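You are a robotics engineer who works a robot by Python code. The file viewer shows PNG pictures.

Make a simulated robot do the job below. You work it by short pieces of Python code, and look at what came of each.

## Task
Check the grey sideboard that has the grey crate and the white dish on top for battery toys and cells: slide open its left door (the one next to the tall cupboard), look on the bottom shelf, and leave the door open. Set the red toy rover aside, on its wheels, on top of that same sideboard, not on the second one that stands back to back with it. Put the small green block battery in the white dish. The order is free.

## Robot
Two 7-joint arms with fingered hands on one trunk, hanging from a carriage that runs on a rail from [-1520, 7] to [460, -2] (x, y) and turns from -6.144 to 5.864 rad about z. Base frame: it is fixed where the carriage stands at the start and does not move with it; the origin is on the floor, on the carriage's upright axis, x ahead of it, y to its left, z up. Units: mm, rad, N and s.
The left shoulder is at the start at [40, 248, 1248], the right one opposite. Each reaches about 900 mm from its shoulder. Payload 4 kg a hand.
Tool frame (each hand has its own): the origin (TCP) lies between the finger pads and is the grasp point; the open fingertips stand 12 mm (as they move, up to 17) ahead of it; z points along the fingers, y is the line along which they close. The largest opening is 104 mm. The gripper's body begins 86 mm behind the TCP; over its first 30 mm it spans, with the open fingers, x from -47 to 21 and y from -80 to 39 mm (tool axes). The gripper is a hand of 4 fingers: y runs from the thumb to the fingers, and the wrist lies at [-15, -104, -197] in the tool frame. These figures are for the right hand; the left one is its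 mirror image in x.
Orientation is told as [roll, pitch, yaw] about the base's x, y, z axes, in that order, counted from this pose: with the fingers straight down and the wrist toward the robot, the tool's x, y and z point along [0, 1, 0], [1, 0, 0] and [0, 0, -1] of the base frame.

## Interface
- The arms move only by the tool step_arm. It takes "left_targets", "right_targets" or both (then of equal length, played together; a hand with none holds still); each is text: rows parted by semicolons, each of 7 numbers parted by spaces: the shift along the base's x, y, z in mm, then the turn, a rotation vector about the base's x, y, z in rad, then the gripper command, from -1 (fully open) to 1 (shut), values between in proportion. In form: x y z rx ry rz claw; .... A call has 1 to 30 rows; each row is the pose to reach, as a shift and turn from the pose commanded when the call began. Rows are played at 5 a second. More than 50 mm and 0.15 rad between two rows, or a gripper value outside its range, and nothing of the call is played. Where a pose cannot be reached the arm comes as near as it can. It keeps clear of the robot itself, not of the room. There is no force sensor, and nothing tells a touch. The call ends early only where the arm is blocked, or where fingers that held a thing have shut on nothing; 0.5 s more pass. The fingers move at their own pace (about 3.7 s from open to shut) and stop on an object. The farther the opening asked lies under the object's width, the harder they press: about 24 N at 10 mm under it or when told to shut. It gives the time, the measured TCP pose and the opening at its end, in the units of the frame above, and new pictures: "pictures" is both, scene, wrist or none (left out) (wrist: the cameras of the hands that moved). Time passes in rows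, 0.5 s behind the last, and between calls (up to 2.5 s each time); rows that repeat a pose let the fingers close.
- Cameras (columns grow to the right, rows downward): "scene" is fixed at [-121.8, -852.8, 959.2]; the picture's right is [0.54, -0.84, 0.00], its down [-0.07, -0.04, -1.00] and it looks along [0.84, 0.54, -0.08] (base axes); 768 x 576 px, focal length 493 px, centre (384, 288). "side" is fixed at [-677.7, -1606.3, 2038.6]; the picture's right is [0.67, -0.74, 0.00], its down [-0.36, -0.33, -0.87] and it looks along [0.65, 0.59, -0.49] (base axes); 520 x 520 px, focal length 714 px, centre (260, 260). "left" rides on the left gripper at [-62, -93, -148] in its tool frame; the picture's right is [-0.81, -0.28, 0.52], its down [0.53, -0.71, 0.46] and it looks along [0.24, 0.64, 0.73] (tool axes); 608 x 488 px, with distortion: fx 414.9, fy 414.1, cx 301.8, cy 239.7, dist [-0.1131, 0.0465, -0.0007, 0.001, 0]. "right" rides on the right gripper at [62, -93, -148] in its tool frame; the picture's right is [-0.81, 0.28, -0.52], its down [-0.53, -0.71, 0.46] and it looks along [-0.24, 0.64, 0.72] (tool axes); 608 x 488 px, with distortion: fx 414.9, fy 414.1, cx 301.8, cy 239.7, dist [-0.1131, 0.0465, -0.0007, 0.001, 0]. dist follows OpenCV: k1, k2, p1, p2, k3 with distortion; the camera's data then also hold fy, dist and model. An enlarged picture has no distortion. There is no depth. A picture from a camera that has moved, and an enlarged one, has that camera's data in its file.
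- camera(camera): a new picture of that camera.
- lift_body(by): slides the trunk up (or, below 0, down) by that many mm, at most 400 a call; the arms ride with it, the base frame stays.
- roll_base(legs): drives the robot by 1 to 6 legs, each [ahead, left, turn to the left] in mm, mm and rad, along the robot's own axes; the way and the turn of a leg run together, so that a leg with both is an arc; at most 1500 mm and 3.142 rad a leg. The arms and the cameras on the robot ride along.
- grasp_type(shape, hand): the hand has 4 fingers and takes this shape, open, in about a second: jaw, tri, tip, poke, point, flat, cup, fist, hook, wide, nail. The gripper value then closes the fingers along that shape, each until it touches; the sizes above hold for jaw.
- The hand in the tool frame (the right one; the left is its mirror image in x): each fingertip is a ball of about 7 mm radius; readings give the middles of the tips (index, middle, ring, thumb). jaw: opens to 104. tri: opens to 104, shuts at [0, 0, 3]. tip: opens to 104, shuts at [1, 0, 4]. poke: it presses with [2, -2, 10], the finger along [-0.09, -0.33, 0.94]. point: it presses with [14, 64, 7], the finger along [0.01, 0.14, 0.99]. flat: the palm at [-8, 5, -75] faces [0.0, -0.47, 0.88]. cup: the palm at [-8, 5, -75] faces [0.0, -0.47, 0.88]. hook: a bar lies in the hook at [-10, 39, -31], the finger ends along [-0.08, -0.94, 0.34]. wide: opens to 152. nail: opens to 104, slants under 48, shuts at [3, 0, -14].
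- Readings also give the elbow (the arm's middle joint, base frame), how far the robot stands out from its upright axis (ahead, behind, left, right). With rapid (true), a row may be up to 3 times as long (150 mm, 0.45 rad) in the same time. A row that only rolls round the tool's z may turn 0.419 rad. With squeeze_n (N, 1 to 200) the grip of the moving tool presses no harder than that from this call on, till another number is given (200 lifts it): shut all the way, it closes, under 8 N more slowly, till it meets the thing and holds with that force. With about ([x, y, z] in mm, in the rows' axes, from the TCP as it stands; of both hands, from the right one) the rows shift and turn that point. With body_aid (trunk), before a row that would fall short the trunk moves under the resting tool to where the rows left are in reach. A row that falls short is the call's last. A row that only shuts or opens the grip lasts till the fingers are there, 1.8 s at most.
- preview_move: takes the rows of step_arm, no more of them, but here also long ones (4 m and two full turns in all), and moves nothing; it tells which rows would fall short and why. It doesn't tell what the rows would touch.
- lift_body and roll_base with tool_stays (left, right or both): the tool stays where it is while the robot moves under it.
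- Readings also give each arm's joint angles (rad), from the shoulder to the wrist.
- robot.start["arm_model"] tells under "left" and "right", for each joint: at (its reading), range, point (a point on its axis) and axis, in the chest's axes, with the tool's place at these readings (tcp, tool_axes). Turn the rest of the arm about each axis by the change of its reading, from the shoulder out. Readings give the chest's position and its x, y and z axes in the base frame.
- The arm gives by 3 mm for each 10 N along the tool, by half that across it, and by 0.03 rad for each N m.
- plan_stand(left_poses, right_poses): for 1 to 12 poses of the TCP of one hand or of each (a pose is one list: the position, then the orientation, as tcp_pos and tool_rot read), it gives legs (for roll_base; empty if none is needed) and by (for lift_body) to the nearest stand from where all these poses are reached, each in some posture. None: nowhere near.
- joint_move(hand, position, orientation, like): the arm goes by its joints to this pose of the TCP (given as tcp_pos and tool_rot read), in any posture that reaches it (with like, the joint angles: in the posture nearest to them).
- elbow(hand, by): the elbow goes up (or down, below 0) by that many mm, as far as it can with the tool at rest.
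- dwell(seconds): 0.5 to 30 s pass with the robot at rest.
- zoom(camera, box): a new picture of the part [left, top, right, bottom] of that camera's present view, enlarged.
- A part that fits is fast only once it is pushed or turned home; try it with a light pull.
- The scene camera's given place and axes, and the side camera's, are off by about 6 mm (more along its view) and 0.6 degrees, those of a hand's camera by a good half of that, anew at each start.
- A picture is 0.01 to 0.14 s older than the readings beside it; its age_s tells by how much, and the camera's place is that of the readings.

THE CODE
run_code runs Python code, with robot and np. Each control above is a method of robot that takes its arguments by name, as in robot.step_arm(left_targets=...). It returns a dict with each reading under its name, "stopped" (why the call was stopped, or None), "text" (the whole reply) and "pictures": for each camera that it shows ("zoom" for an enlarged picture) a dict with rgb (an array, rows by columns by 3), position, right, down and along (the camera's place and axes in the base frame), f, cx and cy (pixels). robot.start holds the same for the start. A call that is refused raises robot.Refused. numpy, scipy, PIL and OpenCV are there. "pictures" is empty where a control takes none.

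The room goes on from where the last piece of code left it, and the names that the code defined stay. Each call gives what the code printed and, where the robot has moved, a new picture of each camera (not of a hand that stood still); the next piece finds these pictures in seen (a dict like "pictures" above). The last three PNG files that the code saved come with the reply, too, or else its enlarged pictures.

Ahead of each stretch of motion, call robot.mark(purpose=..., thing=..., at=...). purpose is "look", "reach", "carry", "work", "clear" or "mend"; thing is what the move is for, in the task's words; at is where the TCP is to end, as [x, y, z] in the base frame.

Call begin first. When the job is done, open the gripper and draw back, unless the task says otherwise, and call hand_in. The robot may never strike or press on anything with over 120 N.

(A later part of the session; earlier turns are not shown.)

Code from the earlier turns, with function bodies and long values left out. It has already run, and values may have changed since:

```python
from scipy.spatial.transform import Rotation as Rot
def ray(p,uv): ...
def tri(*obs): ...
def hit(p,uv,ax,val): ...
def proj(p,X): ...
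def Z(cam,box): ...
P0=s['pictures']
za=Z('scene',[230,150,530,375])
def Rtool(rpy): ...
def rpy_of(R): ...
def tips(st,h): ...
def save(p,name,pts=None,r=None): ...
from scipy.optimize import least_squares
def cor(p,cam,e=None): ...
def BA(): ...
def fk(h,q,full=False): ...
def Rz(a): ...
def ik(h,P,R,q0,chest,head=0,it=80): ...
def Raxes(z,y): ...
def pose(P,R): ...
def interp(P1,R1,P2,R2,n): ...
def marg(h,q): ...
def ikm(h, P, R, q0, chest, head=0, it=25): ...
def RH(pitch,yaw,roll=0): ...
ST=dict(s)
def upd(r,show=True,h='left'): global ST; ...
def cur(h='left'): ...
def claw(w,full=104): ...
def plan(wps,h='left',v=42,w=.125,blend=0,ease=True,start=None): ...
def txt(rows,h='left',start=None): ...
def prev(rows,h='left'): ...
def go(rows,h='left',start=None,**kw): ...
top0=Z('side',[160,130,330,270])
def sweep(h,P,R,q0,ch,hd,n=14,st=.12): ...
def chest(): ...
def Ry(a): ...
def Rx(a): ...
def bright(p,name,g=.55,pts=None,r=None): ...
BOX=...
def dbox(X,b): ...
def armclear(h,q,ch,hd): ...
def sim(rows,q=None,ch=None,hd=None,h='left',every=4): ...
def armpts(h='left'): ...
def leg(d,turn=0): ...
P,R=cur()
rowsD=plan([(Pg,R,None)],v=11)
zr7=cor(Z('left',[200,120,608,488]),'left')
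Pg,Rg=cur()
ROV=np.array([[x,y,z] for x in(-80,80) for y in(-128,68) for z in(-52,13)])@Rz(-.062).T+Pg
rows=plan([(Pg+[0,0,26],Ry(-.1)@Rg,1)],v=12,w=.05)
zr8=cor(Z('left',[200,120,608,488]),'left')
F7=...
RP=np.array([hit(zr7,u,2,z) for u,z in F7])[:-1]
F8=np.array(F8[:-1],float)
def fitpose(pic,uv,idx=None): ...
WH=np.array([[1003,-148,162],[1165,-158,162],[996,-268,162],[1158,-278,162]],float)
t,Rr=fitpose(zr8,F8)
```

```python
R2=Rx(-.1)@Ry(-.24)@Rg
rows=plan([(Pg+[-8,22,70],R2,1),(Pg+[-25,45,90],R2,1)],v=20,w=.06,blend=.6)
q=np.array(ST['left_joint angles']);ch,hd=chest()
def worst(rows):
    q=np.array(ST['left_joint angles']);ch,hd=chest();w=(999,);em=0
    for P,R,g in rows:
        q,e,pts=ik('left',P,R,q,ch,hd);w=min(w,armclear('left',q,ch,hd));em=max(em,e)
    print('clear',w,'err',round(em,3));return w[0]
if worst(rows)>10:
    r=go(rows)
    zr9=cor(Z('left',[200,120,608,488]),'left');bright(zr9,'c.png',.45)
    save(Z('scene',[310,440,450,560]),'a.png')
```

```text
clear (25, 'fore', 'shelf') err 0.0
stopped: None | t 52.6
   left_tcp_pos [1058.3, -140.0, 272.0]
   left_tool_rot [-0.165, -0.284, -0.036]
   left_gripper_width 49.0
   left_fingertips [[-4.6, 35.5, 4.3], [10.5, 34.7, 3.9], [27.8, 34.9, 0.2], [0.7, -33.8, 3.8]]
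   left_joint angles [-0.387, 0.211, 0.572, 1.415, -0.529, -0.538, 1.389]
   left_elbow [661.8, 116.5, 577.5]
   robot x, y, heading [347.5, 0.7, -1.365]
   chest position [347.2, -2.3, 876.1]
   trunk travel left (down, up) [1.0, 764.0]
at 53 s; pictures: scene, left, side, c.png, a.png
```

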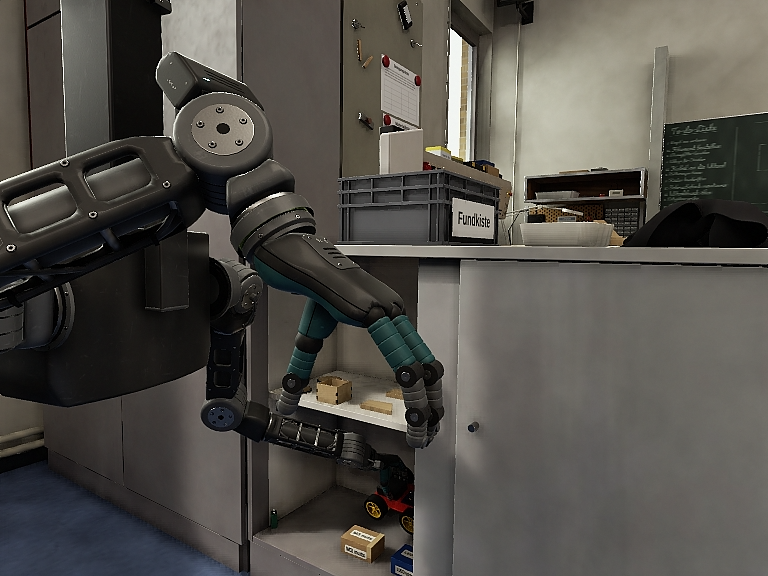

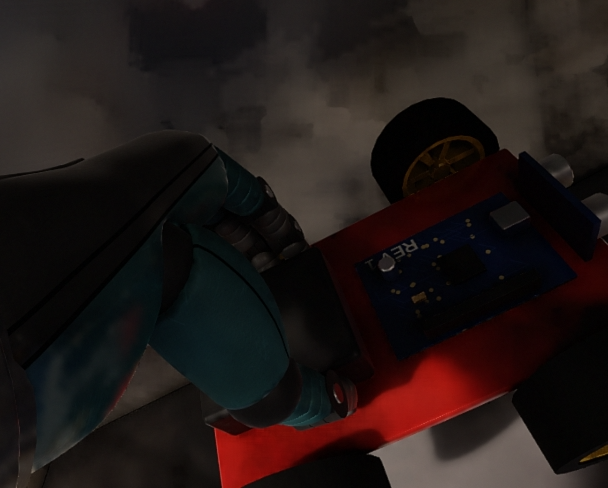

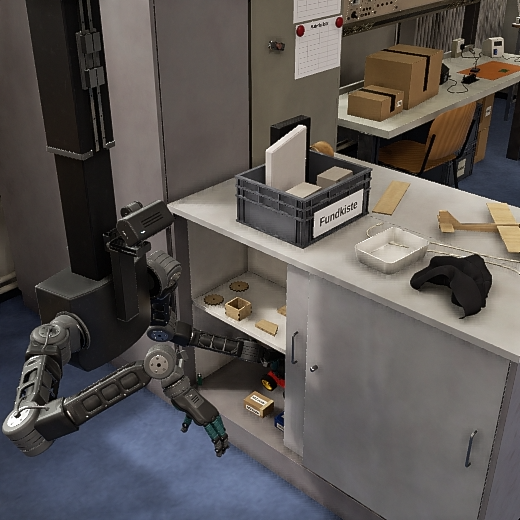

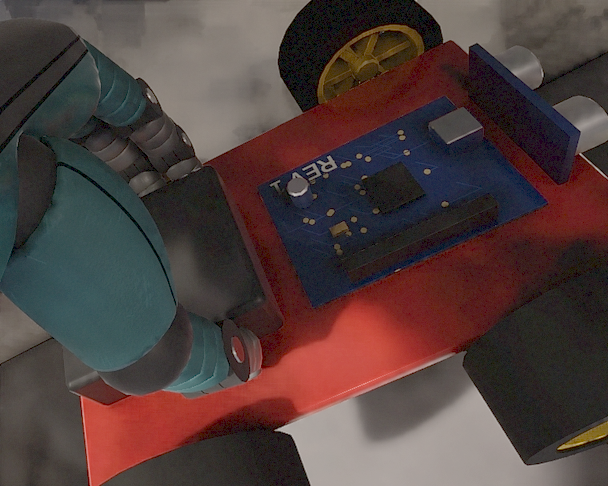

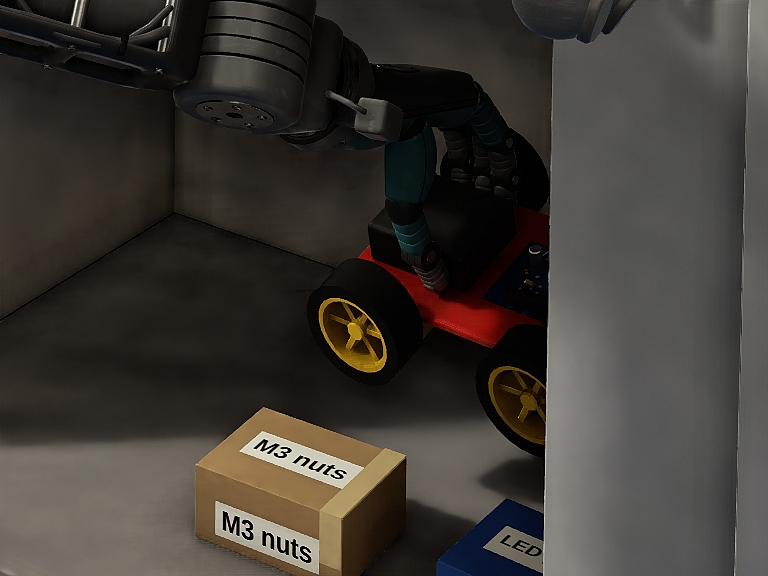

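```python
F9=np.array([(260,186),(447,95),(547,204),(313,307),(445,204),(427,172),(401,132),(306,221),(454,41),(80,396)],float)
t,Rr=fitpose(zr9,F9);print(((WH-Pg)@Rr.T+t-[0,0,32.5]).round(1))
P,R=cur();ch,hd=chest()
Rlev=Rz(.062)@Rr.T@R     # hand orientation with the rover level and square to the sideboard
print(rpy_of(Rlev))
rowsO=plan([([860,-120,280],R,1),([700,-20,290],Rlev,1)],v=30,w=.06,blend=1.5)
q=sim(rowsO,every=2);prev(rowsO)
for up in(763,):
    rowsP=plan([([735,105,290+up+5],Rlev,1),([960,115,1050],Rlev,1),([960,115,1022],Rlev,1)],start=(np.array([700,-20,290+up]),Rlev),v=30,blend=1)
    sim(rowsP,q,ch+[0,0,up],hd,every=2)
```

```text
shift vs hand [-0.388  2.126  0.626] rot vs hand [ 0.1   -0.004  0.026] abs rot [ 0.002 -0.244  0.027] rms 1.33
[[ 983.2 -105.8  201.6]
 [1140.7 -111.5  240.6]
 [ 979.7 -226.   200. ]
 [1137.1 -231.7  239.1]]
[-0.179 -0.041  0.001]
0 [1051. -139.  272.] [-0.4   0.19  0.57  1.45 -0.54 -0.55  1.39] e 0.001 m 0.59 elb [655. 121. 576.] wr [899. -86. 428.] (25, 'fore', 'shelf')
2 [ 999. -134.  274.] [-0.47  0.06  0.56  1.58 -0.63 -0.58  1.41] e 0.0 m 0.47 elb [610. 136. 576.] wr [847. -81. 430.] (46, 'fore', 'shelf')
4 [ 939. -128.  277.] [-0.54 -0.09  0.53  1.71 -0.75 -0.58  1.45] e 0.0 m 0.32 elb [558. 146. 583.] wr [787. -75. 432.] (83, 'fore', 'shelf')
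6 [ 881. -120.  279.] [-0.6  -0.24  0.5   1.81 -0.89 -0.56  1.49] e 0.0 m 0.17 elb [506. 152. 598.] wr [729. -68. 435.] (131, 'fore', 'shelf')
8 [827. -99. 282.] [-0.71 -0.35  0.45  1.9  -0.92 -0.54  1.51] e 0.0 m 0.05 elb [465. 166. 624.] wr [682. -47. 445.] (162, 'up', 'top')
10 [776. -67. 285.] [-0.88 -0.37  0.35  1.99 -0.91 -0.56  1.58] e 0.0 m 0.03 elb [449. 199. 658.] wr [644. -16. 458.] (162, 'up', 'top')
12 [725. -36. 288.] [-1.04 -0.37  0.24  2.05 -0.92 -0.57  1.69] e 0.0 m 0.03 elb [440. 229. 696.] wr [606.  14. 471.] (162, 'up', 'top')
14 [700. -20. 290.] [-1.12 -0.37  0.18  2.07 -0.94 -0.56  1.75] e 0.0 m 0.03 elb [436. 241. 716.] wr [588.  30. 477.] (162, 'up', 'top')
worst (25, 'fore', 'shelf', 0)
15 rows: every row is in reach
left fingertips at the last pose, as now bent (base frame): [[736.0, -24.0, 289.0], [736.0, -8.0, 286.0], [736.0, 9.0, 287.0], [667.0, -18.0, 286.0]]
0 [ 702.  -13. 1053.] [-1.12 -0.37  0.2   2.06 -0.93 -0.55  1.74] e 0.007 m 0.03 elb [ 436.  242. 1480.] wr [ 591.   35. 1239.] (235, 'up', 'cup')
1 [ 708.    8. 1054.] [-1.12 -0.37  0.24  2.04 -0.89 -0.51  1.73] e 0.039 m 0.03 elb [ 437.  243. 1480.] wr [ 601.   50. 1234.] (231, 'fore', 'cup')
2 [ 716.   37. 1055.] [-1.12 -0.37  0.31  2.   -0.84 -0.44  1.69] e 0.077 m 0.03 elb [ 439.  244. 1480.] wr [ 615.   72. 1227.] (206, 'fore', 'cup')
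3 [ 724.   65. 1056.] [-1.12 -0.37  0.38  1.96 -0.76 -0.37  1.65] e 0.108 m 0.03 elb [ 441.  245. 1480.] wr [ 630.   98. 1222.] (179, 'fore', 'cup')
4 [ 734.   90. 1057.] [-1.12 -0.37  0.46  1.92 -0.64 -0.29  1.55] e 0.123 m 0.03 elb [ 442.  247. 1481.] wr [ 645.  125. 1219.] (150, 'fore', 'cup')
5 [ 754.  104. 1057.] [-1.12 -0.37  0.53  1.91 -0.41 -0.24  1.34] e 0.099 m 0.03 elb [ 444.  248. 1482.] wr [ 662.  144. 1224.] (126, 'fore', 'cup')
6 [ 782.  107. 1056.] [-1.12 -0.37  0.59  1.93 -0.17 -0.24  1.11] e 0.04 m 0.03 elb [ 445.  249. 1482.] wr [ 679.  153. 1236.] (106, 'fore', 'cup')
8 [ 841.  110. 1054.] [-1.11 -0.24  0.63  1.9  -0.03 -0.28  1.08] e 0.0 m 0.05 elb [ 485.  265. 1474.] wr [ 729.  159. 1241.] (63, 'fore', 'cup')
10 [ 900.  112. 1052.] [-1.08 -0.06  0.66  1.8   0.06 -0.32  1.11] e 0.0 m 0.07 elb [ 541.  277. 1464.] wr [ 787.  162. 1239.] (28, 'fore', 'cup')
12 [ 951.  115. 1043.] [-1.04  0.09  0.67  1.67  0.14 -0.31  1.13] e 0.0 m 0.11 elb [ 593.  278. 1456.] wr [ 839.  164. 1230.] (0, 'fore', 'cup')
14 [ 960.  115. 1022.] [-0.99  0.12  0.66  1.57  0.13 -0.28  1.13] e 0.0 m 0.17 elb [ 604.  268. 1442.] wr [ 848.  165. 1209.] (-2, 'fore', 'cup')
worst (-3, 'fore', 'cup', 13)
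at 53 s; pictures: scene, side
```

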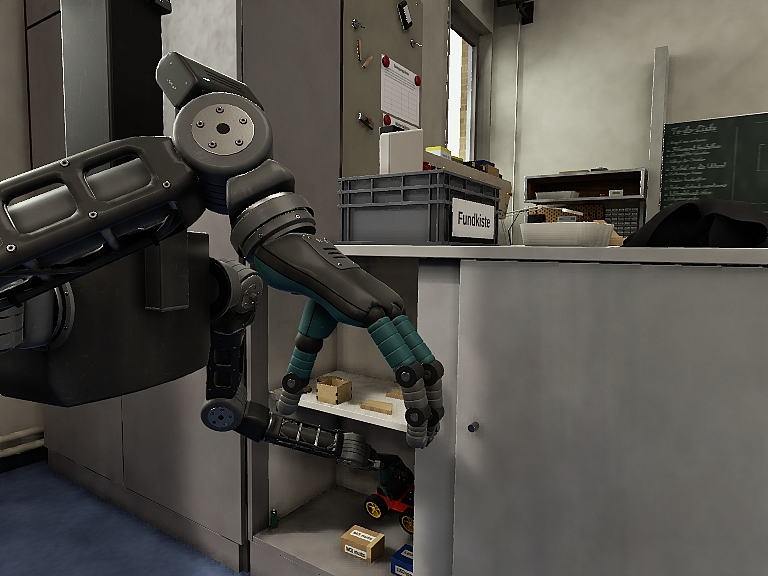

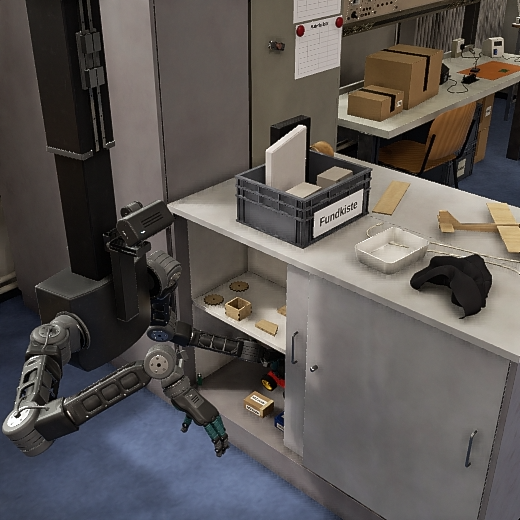

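```python
P,R=cur();ch,hd=chest()
ROVt=(((ROV-Pg)@Rr.T+t)-P)@R
def rovclear(rows,skip=()):
    E=np.array([a*(1-u)+b*u for i,a in enumerate(ROVt) for b in ROVt[i+1:] for u in np.linspace(0,1,8)])
    return min((round(float(dbox(E@Rp.T+Pp,b).min())),n,i) for i,(Pp,Rp,g) in enumerate(rows) for n,b in BOX.items() if n not in skip)
Po=np.array([697,-125,292.]);Ro=Rz(-.25)@Rlev
rowsO=plan([([860,-125,284],R,1),(Po,Ro,1)],v=30,w=.06,blend=1.5)
q=sim(rowsO,every=3);prev(rowsO);print(rovclear(rowsO),(ROVt@Ro.T+Po).max(0))
for tn in(.5,.6):
    c2=ch+[0,0,763];P2=Rz(tn)@(Po-ch)+c2;R2_=Rz(tn)@Ro
    rowsP=plan([([800,112,1055],Rz(.05)@Rlev,1),([955,115,1045],Rz(.05)@Rlev,1),([955,115,1022],Rz(.05)@Rlev,1)],start=(P2,R2_),v=30,w=.06,blend=1)
    sim(rowsP,q,c2,hd+tn,every=3);print(rovclear(rowsP,('top',)))
```

```text
0 [1051. -139.  272.] [-0.4   0.19  0.57  1.44 -0.54 -0.55  1.39] e 0.001 m 0.59 elb [655. 121. 576.] wr [899. -87. 428.] (25, 'fore', 'shelf')
3 [ 975. -134.  277.] [-0.49  0.01  0.55  1.64 -0.67 -0.59  1.42] e 0.0 m 0.41 elb [590. 140. 578.] wr [823. -81. 432.] (57, 'fore', 'shelf')
6 [ 892. -128.  282.] [-0.59 -0.2   0.5   1.8  -0.86 -0.58  1.47] e 0.0 m 0.2 elb [517. 150. 594.] wr [740. -75. 438.] (120, 'fore', 'shelf')
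9 [ 808. -125.  287.] [-0.72 -0.32  0.38  1.93 -0.87 -0.57  1.44] e 0.0 m 0.08 elb [471. 171. 624.] wr [672. -64. 453.] (162, 'up', 'top')
12 [ 725. -125.  291.] [-0.88 -0.35  0.22  2.04 -0.78 -0.57  1.34] e 0.0 m 0.05 elb [451. 199. 657.] wr [618. -52. 473.] (162, 'up', 'top')
14 [ 697. -125.  292.] [-0.92 -0.36  0.17  2.06 -0.76 -0.58  1.31] e 0.0 m 0.04 elb [447. 207. 667.] wr [601. -49. 479.] (162, 'up', 'top')
worst (25, 'fore', 'shelf', 0)
15 rows: every row is in reach
left fingertips at the last pose, as now bent (base frame): [[731.0, -137.0, 291.0], [735.0, -122.0, 288.0], [739.0, -105.0, 289.0], [665.0, -115.0, 288.0]]
(27, 'led', 0) [791.569 -37.192 305.69 ]
0 [ 719.   61. 1055.] [-0.92 -0.32  0.17  2.06 -0.73 -0.58  1.3 ] e 0.001 m 0.08 elb [ 341.  238. 1427.] wr [ 598.   83. 1242.] (201, 'up', 'cup')
3 [ 785.  102. 1055.] [-0.91  0.02  0.24  2.02 -0.39 -0.58  1.2 ] e 0.0 m 0.24 elb [ 418.  317. 1417.] wr [ 669.  141. 1242.] (121, 'fore', 'cup')
6 [ 866.  113. 1051.] [-0.81  0.26  0.29  1.9  -0.17 -0.61  1.17] e 0.0 m 0.35 elb [ 500.  343. 1402.] wr [ 751.  157. 1238.] (50, 'fore', 'cup')
9 [ 945.  115. 1040.] [-0.65  0.43  0.28  1.7  -0.01 -0.6   1.15] e 0.0 m 0.5 elb [ 572.  337. 1390.] wr [ 830.  159. 1227.] (1, 'fore', 'cup')
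11 [ 955.  115. 1022.] [-0.6   0.44  0.26  1.61 -0.02 -0.56  1.14] e 0.001 m 0.55 elb [ 583.  327. 1382.] wr [ 840.  159. 1209.] (-4, 'fore', 'cup')
worst (-5, 'fore', 'cup', 10)
(17, 'wall', 11)
0 [ 710.   95. 1055.] [-0.92 -0.33  0.17  2.06 -0.74 -0.58  1.3 ] e 0.0 m 0.07 elb [ 316.  233. 1427.] wr [ 588.  105. 1242.] (207, 'up', 'cup')
3 [ 762.  105. 1055.] [-0.87 -0.05  0.19  2.03 -0.47 -0.62  1.18] e 0.0 m 0.28 elb [ 377.  298. 1406.] wr [ 643.  135. 1242.] (147, 'fore', 'cup')
6 [ 829.  113. 1053.] [-0.78  0.21  0.21  1.94 -0.22 -0.63  1.11] e 0.0 m 0.37 elb [ 456.  342. 1394.] wr [ 714.  157. 1240.] (75, 'fore', 'cup')
9 [ 918.  114. 1047.] [-0.6   0.4   0.21  1.76 -0.04 -0.65  1.07] e 0.0 m 0.56 elb [ 538.  341. 1377.] wr [ 804.  158. 1234.] (18, 'fore', 'cup')
12 [ 955.  115. 1022.] [-0.48  0.44  0.17  1.58 -0.   -0.59  1.06] e 0.001 m 0.68 elb [ 572.  325. 1366.] wr [ 840.  159. 1209.] (-2, 'fore', 'cup')
worst (-3, 'fore', 'cup', 11)
(17, 'wall', 12)
at 53 s; pictures: scene, side
```

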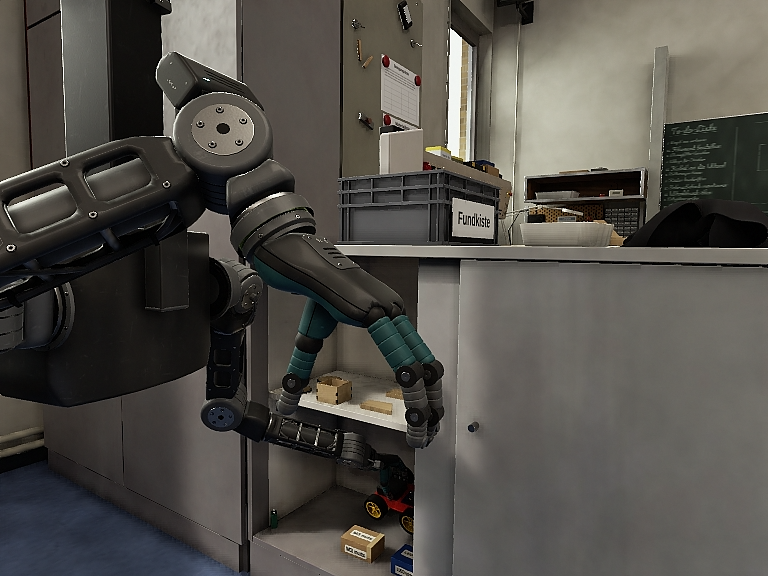

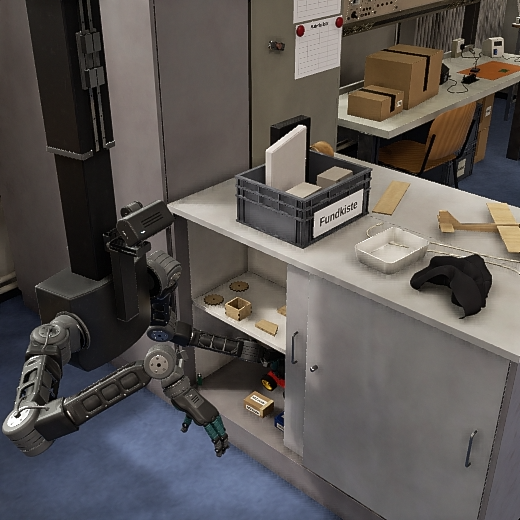

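```python
SD0=cor(top0,'side');cza=cor(za,'scene');SC0=cor(P0['scene'],'scene')
print('white box',tri((SD0,(340,112)),(SC0,(389,132))),tri((SD0,(447,33)),(SC0,(423,129))))
Po=np.array([705,-115,292.]);Ro=Rlev
rowsO=plan([([860,-125,284],R,1),(Po,Ro,1)],v=30,w=.06,blend=1.5)
q=sim(rowsO,every=6);print(rovclear(rowsO),(ROVt@Ro.T+Po).max(0))
for yw in(.5,1.2,1.57):
    c2=ch+[0,0,763];P2=Po+[0,0,763]
    yy=88+33*np.cos(yw)
    rowsP=plan([([780,yy-20,1055],Rz(yw*.75)@Rlev,1),([960,yy,1045],Rz(yw)@Rlev,1),([960,yy,1022],Rz(yw)@Rlev,1)],start=(P2,Ro),v=30,w=.09,blend=1)
    print('yaw',yw);sim(rowsP,q,c2,hd,every=3);print(rovclear(rowsP,('top','wall','door')))
```

```text
white box (array([ 912.581, -185.705, 1246.092]), [0.7, 0.7]) (array([1083.504, -185.891, 1288.168]), [0.5, 0.5])
0 [1051. -139.  272.] [-0.4   0.19  0.57  1.45 -0.54 -0.55  1.39] e 0.001 m 0.59 elb [655. 121. 576.] wr [899. -87. 428.] (25, 'fore', 'shelf')
6 [ 882. -127.  283.] [-0.6  -0.23  0.49  1.82 -0.87 -0.58  1.48] e 0.0 m 0.17 elb [509. 150. 597.] wr [730. -74. 439.] (128, 'fore', 'shelf')
12 [ 712. -115.  292.] [-0.88 -0.37  0.16  2.04 -0.9  -0.74  1.57] e 0.0 m 0.03 elb [445. 196. 658.] wr [598. -66. 477.] (162, 'up', 'top')
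13 [ 705. -115.  292.] [-0.89 -0.37  0.15  2.05 -0.9  -0.75  1.58] e 0.0 m 0.03 elb [444. 198. 661.] wr [593. -65. 479.] (162, 'up', 'top')
worst (25, 'fore', 'shelf', 0)
(27, 'led', 0) [784.699 -44.879 305.69 ]
yaw 0.5
0 [ 707. -108. 1055.] [-0.9  -0.37  0.15  2.05 -0.89 -0.75  1.59] e 0.0 m 0.03 elb [ 443.  200. 1426.] wr [ 595.  -60. 1242.] (239, 'up', 'cup')
3 [ 734.  -34. 1055.] [-1.01 -0.37  0.25  2.07 -0.83 -0.7   1.7 ] e 0.0 m 0.03 elb [ 441.  224. 1451.] wr [ 615.   -1. 1242.] (236, 'up', 'cup')
6 [ 762.   47. 1055.] [-1.1  -0.36  0.37  2.05 -0.72 -0.64  1.79] e 0.0 m 0.04 elb [ 444.  242. 1473.] wr [ 641.   63. 1242.] (194, 'fore', 'cup')
9 [ 812.  101. 1053.] [-1.11 -0.26  0.48  1.99 -0.55 -0.65  1.83] e 0.0 m 0.05 elb [ 475.  260. 1472.] wr [ 690.  103. 1240.] (131, 'fore', 'cup')
12 [ 898.  110. 1048.] [-1.03 -0.05  0.58  1.87 -0.32 -0.73  1.8 ] e 0.0 m 0.12 elb [ 546.  268. 1449.] wr [ 775.  105. 1235.] (76, 'fore', 'cup')
15 [ 960.  117. 1029.] [-0.93  0.1   0.63  1.69 -0.22 -0.72  1.79] e 0.0 m 0.22 elb [ 598.  256. 1428.] wr [ 838.  107. 1216.] (40, 'fore', 'cup')
16 [ 960.  117. 1022.] [-0.92  0.1   0.62  1.66 -0.23 -0.71  1.79] e 0.0 m 0.24 elb [ 599.  253. 1424.] wr [ 838.  107. 1209.] (41, 'fore', 'cup')
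worst (40, 'fore', 'cup', 15)
(6, 'crate', 6)
yaw 1.2
0 [ 707. -110. 1055.] [-0.89 -0.37  0.15  2.05 -0.9  -0.76  1.6 ] e 0.0 m 0.03 elb [ 444.  199. 1425.] wr [ 594.  -63. 1242.] (239, 'up', 'cup')
3 [ 727.  -57. 1055.] [-0.94 -0.37  0.2   2.06 -0.88 -0.86  1.79] e 0.0 m 0.03 elb [ 443.  209. 1434.] wr [ 606.  -39. 1242.] (238, 'up', 'cup')
6 [ 750.    1. 1055.] [-0.96 -0.37  0.28  2.07 -0.8  -0.97  1.95] e 0.0 m 0.03 elb [ 444.  214. 1439.] wr [ 628.  -14. 1242.] (230, 'fore', 'crate')
9 [ 772.   59. 1055.] [-0.95 -0.37  0.39  2.06 -0.68 -1.07  2.05] e 0.0 m 0.03 elb [ 447.  216. 1439.] wr [ 658.   13. 1242.] (208, 'fore', 'crate')
12 [ 836.   86. 1052.] [-0.83 -0.27  0.57  1.98 -0.49 -1.18  2.04] e 0.0 m 0.13 elb [ 485.  207. 1407.] wr [ 733.   19. 1239.] (146, 'fore', 'crate')
15 [ 924.   96. 1047.] [-0.66 -0.09  0.74  1.8  -0.35 -1.29  2.01] e 0.0 m 0.31 elb [ 554.  185. 1369.] wr [ 832.   15. 1234.] (80, 'fore', 'crate')
18 [ 960.  100. 1022.] [-0.57  0.    0.78  1.62 -0.33 -1.27  2.03] e 0.0 m 0.41 elb [ 589.  166. 1354.] wr [ 873.   13. 1209.] (50, 'fore', 'crate')
worst (50, 'fore', 'crate', 18)
(0, 'crate', 6)
yaw 1.57
0 [ 706. -112. 1055.] [-0.89 -0.37  0.15  2.05 -0.9  -0.76  1.6 ] e 0.0 m 0.03 elb [ 444.  198. 1424.] wr [ 593.  -64. 1242.] (239, 'up', 'cup')
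3 [ 722.  -73. 1055.] [-0.9  -0.37  0.17  2.06 -0.91 -0.9   1.8 ] e 0.0 m 0.03 elb [ 444.  201. 1427.] wr [ 601.  -55. 1242.] (239, 'up', 'cup')
6 [ 739.  -32. 1055.] [-0.9  -0.37  0.23  2.06 -0.85 -1.04  1.95] e 0.0 m 0.03 elb [ 446.  202. 1426.] wr [ 617.  -46. 1242.] (236, 'fore', 'crate')
9 [ 756.   10. 1055.] [-0.88 -0.37  0.31  2.06 -0.76 -1.17  2.08] e 0.0 m 0.03 elb [ 449.  198. 1421.] wr [ 643.  -36. 1242.] (213, 'fore', 'crate')
12 [ 773.   52. 1055.] [-0.83 -0.37  0.43  2.04 -0.64 -1.29  2.17] e 0.0 m 0.03 elb [ 453.  191. 1412.] wr [ 676.  -23. 1242.] (184, 'fore', 'crate')
15 [ 835.   74. 1052.] [-0.68 -0.27  0.63  1.95 -0.49 -1.43  2.17] e 0.0 m 0.13 elb [ 493.  170. 1376.] wr [ 757.  -20. 1239.] (116, 'fore', 'crate')
18 [ 924.   84. 1047.] [-0.48 -0.07  0.81  1.73 -0.38 -1.54  2.17] e 0.0 m 0.33 elb [ 570.  137. 1341.] wr [ 865.  -24. 1234.] (54, 'fore', 'crate')
21 [ 960.   88. 1022.] [-0.38  0.03  0.86  1.52 -0.36 -1.52  2.21] e 0.0 m 0.43 elb [ 610.  115. 1331.] wr [ 910.  -24. 1209.] (29, 'fore', 'crate')
worst (29, 'fore', 'crate', 21)
(0, 'crate', 7)
at 53 s; pictures: none, as the robot has not moved
```

```python
Po=np.array([700,-110,294.]);Ro=Rlev
rowsO=plan([([860,-125,284],R,1),(Po,Ro,1)],v=30,w=.06,blend=1.5)
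pv=prev(rowsO)
if 'every row' in pv['text'] and worst(rowsO)>10:
    r=go(rowsO)
    zr10=cor(Z('left',[200,120,608,488]),'left');bright(zr10,'c.png',.7)
    save(Z('scene',[240,430,435,576]),'a.png')
```

```text
15 rows: every row is in reach
left fingertips at the last pose, as now bent (base frame): [[736.0, -114.0, 293.0], [736.0, -98.0, 290.0], [736.0, -81.0, 291.0], [667.0, -108.0, 290.0]]
clear (25, 'fore', 'shelf') err 0.001
stopped: None | t 56.0
   left_tcp_pos [702.1, -109.5, 295.4]
   left_tool_rot [-0.181, -0.045, 0.003]
   left_gripper_width 49.0
   left_fingertips [[-5.7, 35.3, 4.1], [10.5, 34.7, 3.9], [27.8, 34.9, 0.2], [-0.7, -34.2, 2.8]]
   left_joint angles [-0.897, 0.225, -0.188, 2.063, -0.789, -1.173, 2.051]
   left_elbow [617.5, 245.4, 653.2]
   robot x, y, heading [347.5, 0.7, -1.365]
   chest position [347.4, -2.4, 876.1]
   trunk travel left (down, up) [1.0, 764.0]
at 56 s; pictures: scene, left, side, c.png, a.png
```

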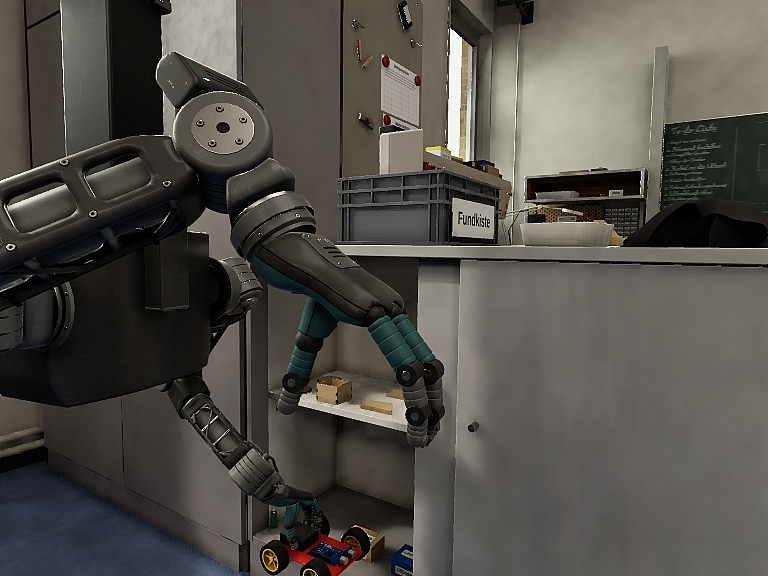

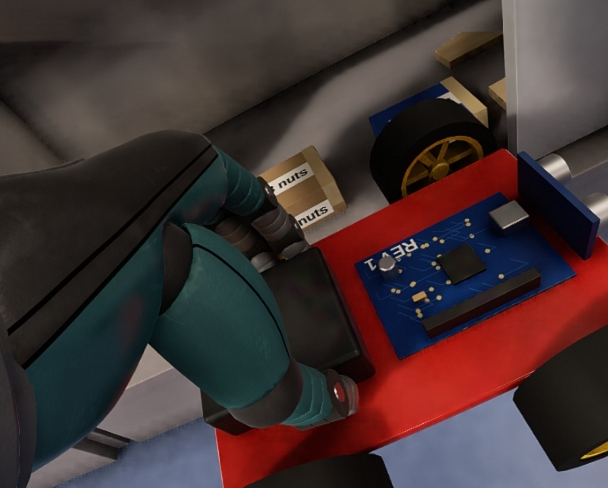

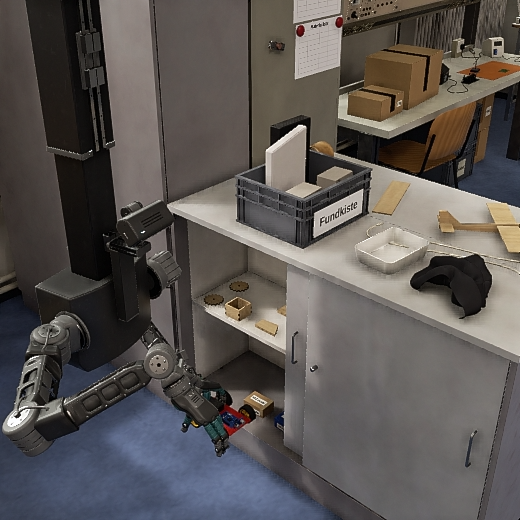

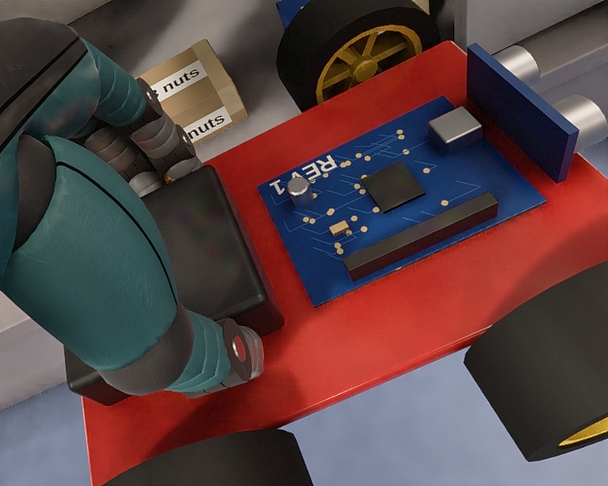

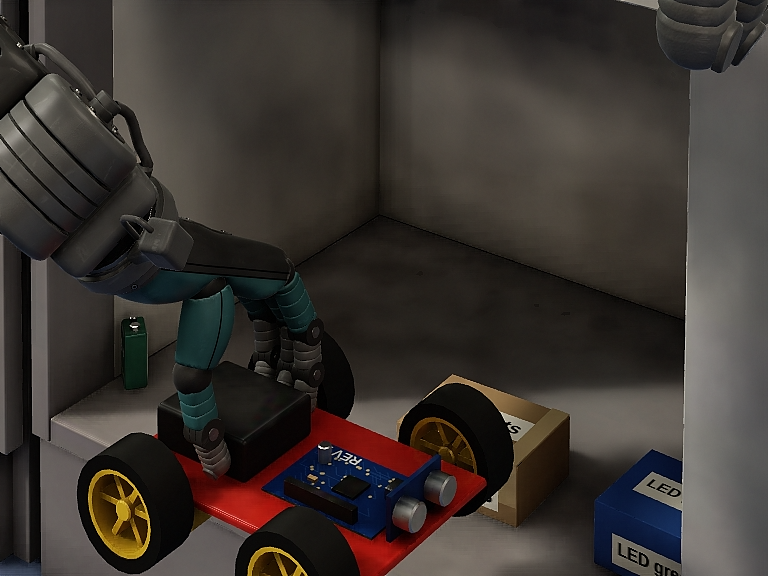

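```python
P,R=cur();print((ROVt@R.T+P).max(0))
zx=Z('left',[400,0,540,112]);bright(zx,'a.png',.6)
r=upd(robot.lift_body(by=400),show=False)
print(r['stopped'],ST['left_tcp_pos'],ST['left_gripper_width'])
if not r['stopped'] and ST['left_gripper_width']>40 and ST['left_tcp_pos'][0]<712:
    r=upd(robot.lift_body(by=356))
zr11=cor(Z('left',[200,120,608,488]),'left');bright(zr11,'c.png',.8)
```

```text
[782.21  -39.224 309.681]
None [701.9, -108.5, 695.5] 49.0
stopped: None | t 66.3
   left_tcp_pos [702.2, -109.0, 1050.9]
   left_tool_rot [-0.181, -0.045, 0.003]
   left_gripper_width 48.8
   left_fingertips [[-5.7, 35.3, 4.1], [10.5, 34.7, 3.9], [27.9, 35.6, 0.7], [-0.5, -33.3, 3.1]]
   left_joint angles [-0.897, 0.223, -0.19, 2.059, -0.789, -1.171, 2.053]
   left_elbow [617.0, 245.4, 1411.8]
   robot x, y, heading [347.5, 0.7, -1.365]
   chest position [346.9, -1.7, 1633.6]
   trunk travel left (down, up) [-755.0, 8.0]
at 66 s; pictures: scene, right, left, side, a.png, c.png
```

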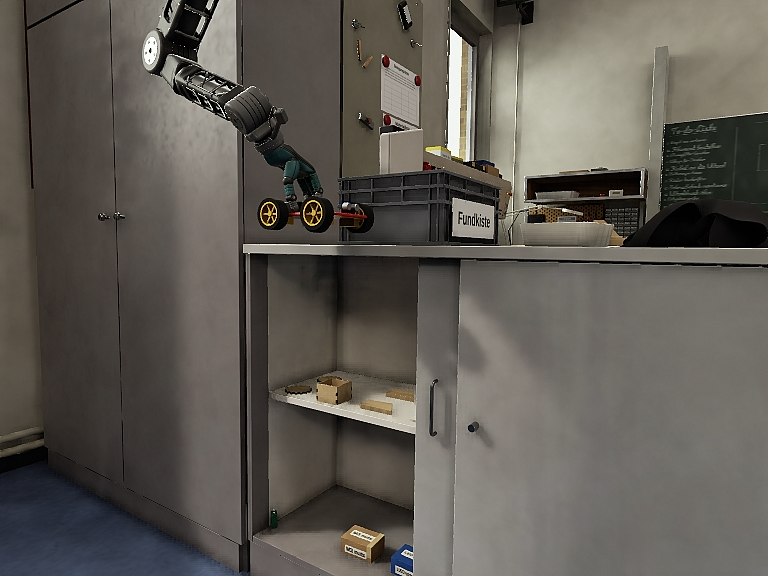

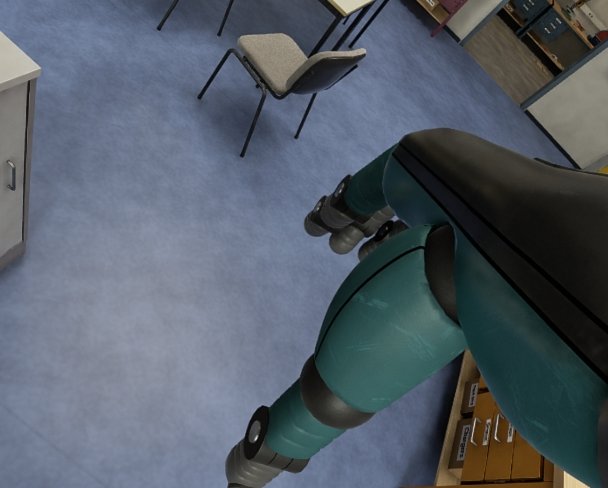

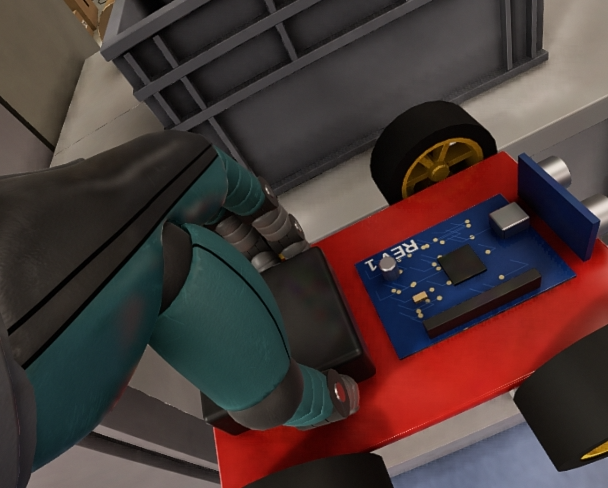

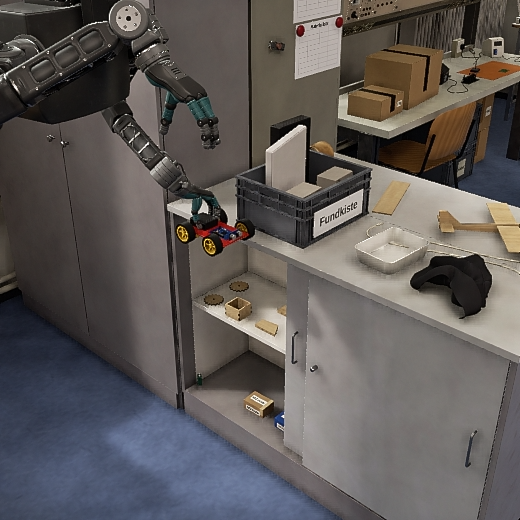

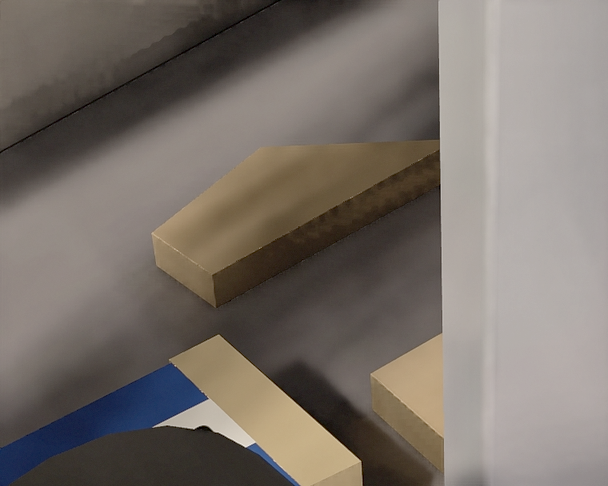

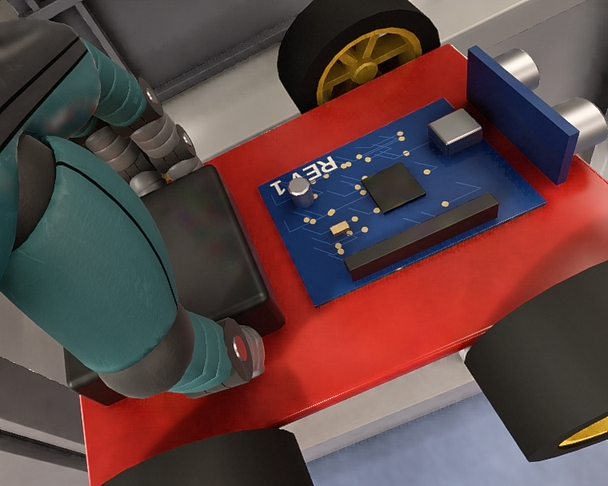

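```python
F11=np.array([(259,188),(445,98),(545,203),(315,307),(445,204),(427,172),(400,134),(307,220),(452,45),(80,396)],float)
t,Rr=fitpose(zr11,F11);print(((WH-Pg)@Rr.T+t-[0,0,32.5]).round(1))
P,R=cur();ROVt=(((ROV-Pg)@Rr.T+t)-P)@R;WHt=((WH-Pg)@Rr.T+t-P)@R
Rlev=Rz(.062)@Rr.T@R
yw=1.5
rowsP=plan([([715,0,1051],Rz(.7)@Rlev,1),([770,85,1051],Rz(1.25)@Rlev,1),([955,92,1040],Rz(yw)@Rlev,1)],v=30,w=.09,blend=1.5)
sim(rowsP,every=2);print(rovclear(rowsP,('top','wall','door')));prev(rowsP)
```

```text
shift vs hand [-2.223  0.032  1.498] rot vs hand [0.12  0.015 0.014] abs rot [0.015 0.01  0.077] rms 1.47
[[ 616.5  -80.9 1001.6]
 [ 778.8  -78.4 1000. ]
 [ 618.7 -201.1  999.7]
 [ 781.  -198.6  998.1]]
0 [ 703. -105. 1051.] [-0.9   0.22 -0.18  2.06 -0.79 -1.18  2.06] e 0.0 m 0.25 elb [ 615.  247. 1412.] wr [ 588.  -58. 1237.] (121, 'elb', 'cup')
2 [ 706.  -81. 1051.] [-0.93  0.15 -0.15  2.06 -0.81 -1.23  2.15] e 0.0 m 0.22 elb [ 594.  252. 1417.] wr [ 585.  -51. 1237.] (142, 'elb', 'cup')
4 [ 709.  -52. 1051.] [-0.96  0.08 -0.11  2.06 -0.81 -1.28  2.24] e 0.0 m 0.2 elb [ 571.  256. 1422.] wr [ 584.  -44. 1236.] (165, 'elb', 'cup')
6 [ 712.  -24. 1051.] [-0.98  0.01 -0.06  2.06 -0.79 -1.32  2.32] e 0.0 m 0.17 elb [ 550.  257. 1427.] wr [ 587.  -38. 1236.] (182, 'up', 'cup')
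8 [ 720.    5. 1051.] [-0.99 -0.04  0.    2.06 -0.74 -1.36  2.39] e 0.0 m 0.16 elb [ 533.  256. 1431.] wr [ 599.  -31. 1236.] (193, 'up', 'cup')
10 [ 736.   33. 1051.] [-0.99 -0.09  0.1   2.06 -0.66 -1.39  2.43] e 0.0 m 0.16 elb [ 523.  252. 1430.] wr [ 623.  -24. 1235.] (201, 'up', 'cup')
12 [ 754.   60. 1051.] [-0.97 -0.12  0.2   2.06 -0.56 -1.43  2.46] e 0.0 m 0.18 elb [ 516.  247. 1427.] wr [ 653.  -16. 1235.] (204, 'fore', 'crate')
14 [ 783.   81. 1050.] [-0.92 -0.12  0.33  2.02 -0.45 -1.48  2.46] e 0.0 m 0.23 elb [ 521.  239. 1416.] wr [ 695.   -9. 1235.] (167, 'fore', 'crate')
16 [ 836.   87. 1047.] [-0.83 -0.05  0.46  1.94 -0.33 -1.52  2.42] e 0.0 m 0.32 elb [ 550.  224. 1394.] wr [ 757.  -11. 1232.] (114, 'fore', 'crate')
18 [ 895.   90. 1044.] [-0.72  0.04  0.57  1.82 -0.24 -1.56  2.38] e 0.0 m 0.43 elb [ 589.  205. 1373.] wr [ 824.  -15. 1228.] (65, 'fore', 'crate')
20 [ 948.   92. 1040.] [-0.62  0.14  0.65  1.67 -0.18 -1.57  2.36] e 0.0 m 0.44 elb [ 627.  183. 1360.] wr [ 884.  -18. 1225.] (46, 'fore', 'crate')
21 [ 955.   92. 1040.] [-0.6   0.15  0.66  1.65 -0.17 -1.57  2.35] e 0.0 m 0.43 elb [ 633.  180. 1358.] wr [ 893.  -18. 1225.] (46, 'fore', 'crate')
worst (46, 'fore', 'crate', 20)
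(15, 'crate', 14)
22 rows: every row is in reach
left fingertips at the last pose, as now bent (base frame): [[963.0, 127.0, 1039.0], [946.0, 129.0, 1036.0], [929.0, 130.0, 1036.0], [952.0, 59.0, 1036.0]]
at 66 s; pictures: scene, side
```

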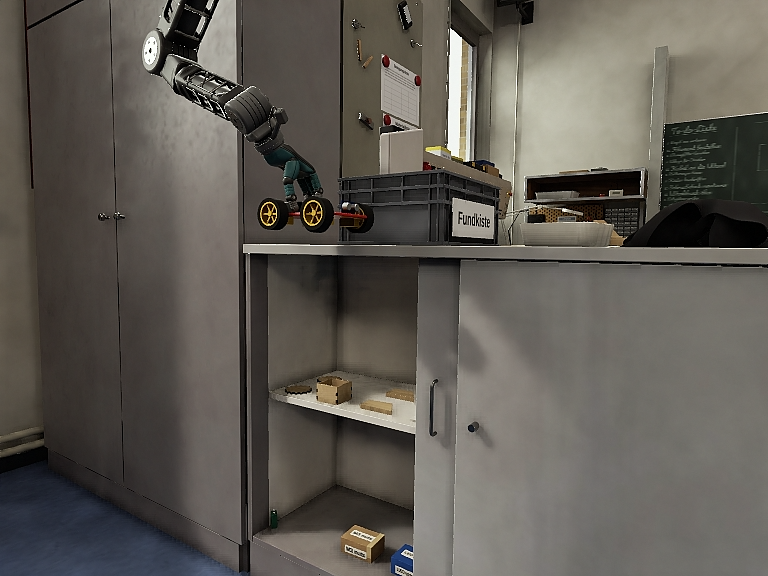

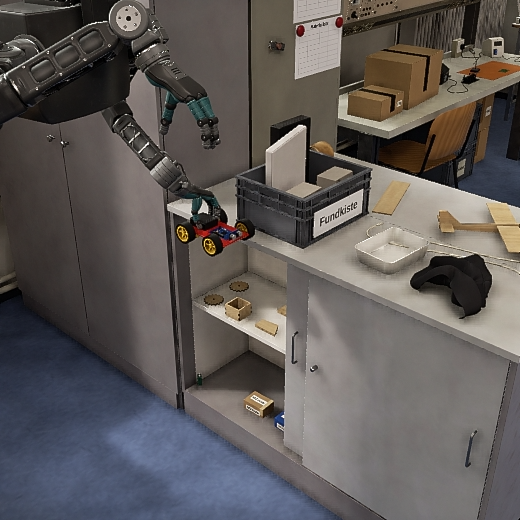

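```python
yw=1.55
robot.mark(purpose='carry',thing='red toy rover',at=[960,90,1022])
rowsP=plan([([708,-5,1051],Rz(.72)@Rlev,1),([745,85,1051],Rz(1.35)@Rlev,1),([830,90,1048],Rz(yw)@Rlev,1)],v=30,w=.09,blend=1.5)
c=rovclear(rowsP,('top','wall','door'));print(c);pv=prev(rowsP)
if c[0]>25 and worst(rowsP)>50 and 'every row' in pv['text']:
    r=go(rowsP)
    rowsP=plan([([960,90,1036],Rz(yw)@Rlev,1)],v=28)
    if not r['stopped'] and worst(rowsP)>30 and ST['left_elbow'][0]<610:
        r=go(rowsP)
    zr12=cor(Z('left',[200,120,608,488]),'left');bright(zr12,'c.png',.8)
    zs5=cor(Z('scene',[240,150,400,270]),'scene');save(zs5,'a.png')
```

```text
(27, 'crate', 8)
20 rows: every row is in reach
left fingertips at the last pose, as now bent (base frame): [[836.0, 126.0, 1047.0], [820.0, 126.0, 1044.0], [802.0, 127.0, 1044.0], [829.0, 57.0, 1044.0]]
clear (99, 'fore', 'crate') err 0.001
stopped: None | t 71.5
   left_tcp_pos [829.2, 90.9, 1049.3]
   left_tool_rot [-0.197, -0.05, 1.537]
   left_gripper_width 48.7
   left_fingertips [[-5.7, 35.3, 4.1], [10.5, 34.7, 3.9], [27.9, 35.6, 0.7], [-1.0, -34.4, 3.0]]
   left_joint angles [-0.864, 0.133, 0.37, 1.925, -0.094, -1.679, 2.726]
   left_elbow [606.6, 238.7, 1404.3]
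   robot x, y, heading [347.5, 0.7, -1.365]
   chest position [346.9, -1.8, 1633.5]
   trunk travel left (down, up) [-755.0, 8.0]
clear (40, 'fore', 'crate') err 0.0
stopped: None | t 73.4
   left_tcp_pos [959.7, 90.5, 1035.0]
   left_tool_rot [-0.19, -0.058, 1.54]
   left_gripper_width 48.4
   left_fingertips [[-5.7, 35.3, 4.1], [10.5, 34.7, 3.9], [27.9, 35.6, 0.7], [-0.9, -34.2, 3.6]]
   left_joint angles [-0.691, 0.346, 0.511, 1.604, 0.049, -1.607, 2.571]
   left_elbow [688.4, 198.2, 1384.9]
   robot x, y, heading [347.5, 0.7, -1.365]
   chest position [346.8, -1.7, 1633.2]
   trunk travel left (down, up) [-755.0, 8.0]
at 73 s; pictures: scene, left, side, c.png, a.png
```

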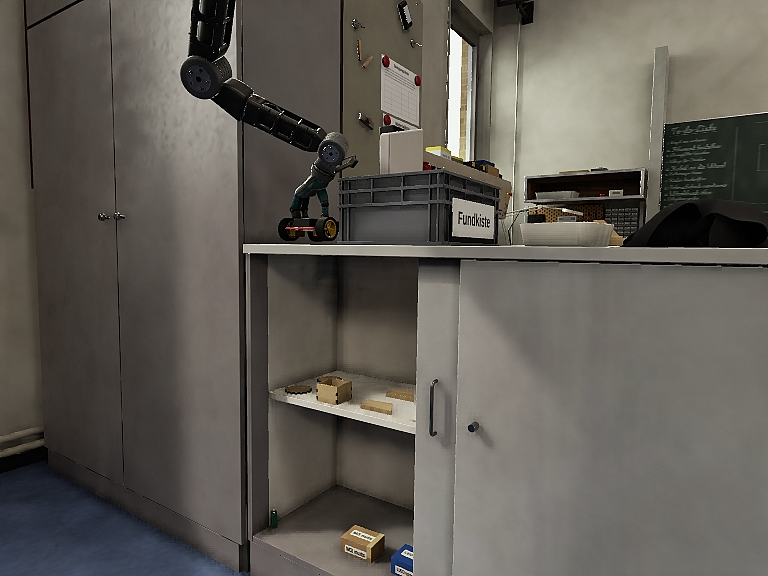

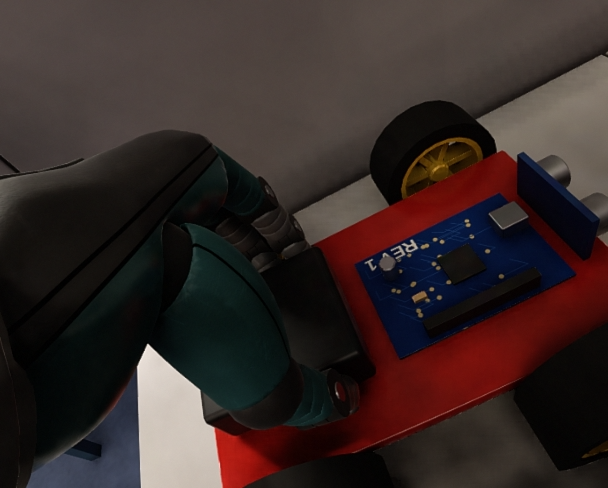

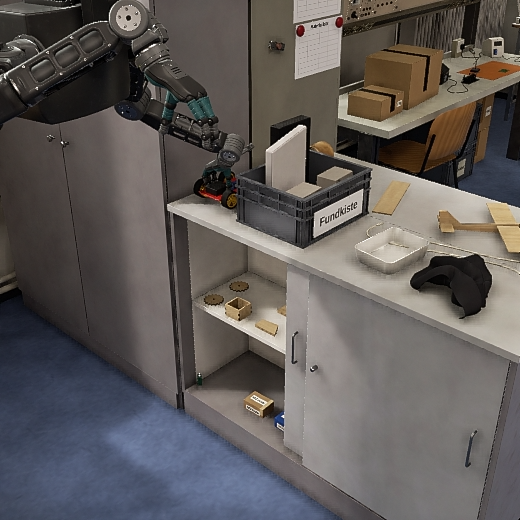

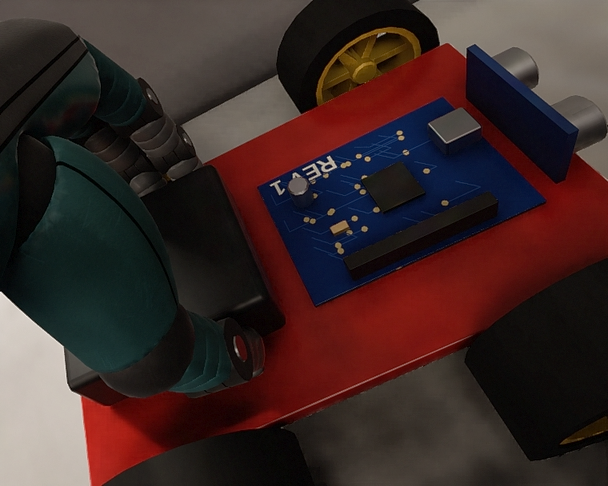

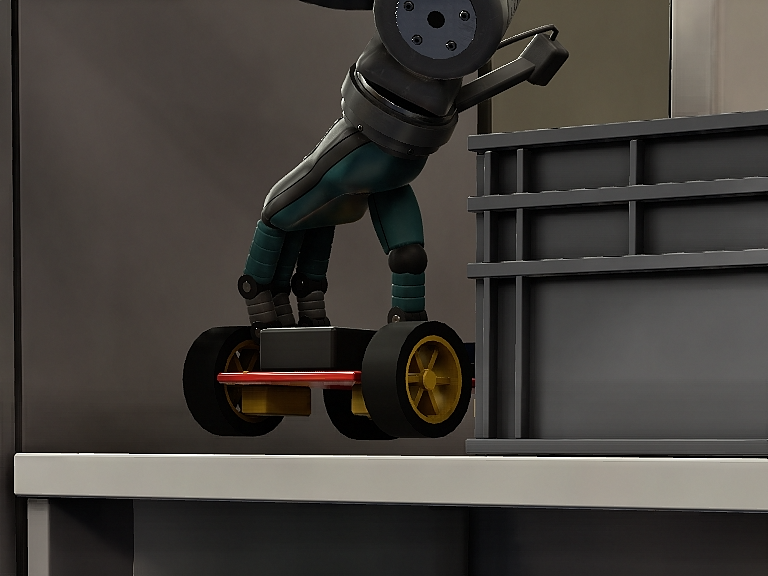

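```python
P,R=cur();W=WHt@R.T+P;print((W-[0,0,32.5]).round(1))
print(proj(zs5,W))
print('near rear bottom',hit(zs5,(428,437),1,W[0][1]+3),'far rear bottom',hit(zs5,(245,436),1,W[1][1]-25),'far front',hit(zs5,(375,440),1,W[3][1]-25))
print('crate bottom',hit(zs5,(467,452),1,-53),'top edge',hit(zs5,(300,455),0,816))
```

```text
[[ 928.8    6.   984.3]
 [ 931.9  168.3  984.8]
 [1049.     4.2  983.6]
 [1052.1  166.4  984.1]]
[[438.982 374.165]
 [232.979 377.341]
 [567.282 383.551]
 [367.04  385.962]]
near rear bottom [922.887   9.045 981.307] far rear bottom [915.997 143.323 981.701] far front [1030.956  141.429  981.439]
crate bottom [880.339 -53.    972.505] top edge [816.      7.873 969.785]
at 73 s; pictures: none, as the robot has not moved
```

```python
P,R=cur()
r=go(plan([(P+[0,0,-13],R,1)],v=6))
zs5=cor(Z('scene',[260,180,360,255]),'scene');bright(zs5,'a.png',.7)
```

```text
stopped: None | t 74.5
   left_tcp_pos [959.2, 90.7, 1022.9]
   left_tool_rot [-0.192, -0.058, 1.542]
   left_gripper_width 48.4
   left_fingertips [[-5.7, 35.3, 4.1], [10.5, 34.7, 3.9], [27.9, 35.6, 0.7], [0.3, -34.4, 4.0]]
   left_joint angles [-0.668, 0.342, 0.497, 1.56, 0.035, -1.578, 2.576]
   left_elbow [686.0, 196.1, 1380.6]
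   robot x, y, heading [347.5, 0.7, -1.365]
   chest position [346.9, -1.7, 1633.2]
   trunk travel left (down, up) [-755.0, 8.0]
at 75 s; pictures: scene, left, side, a.png
```

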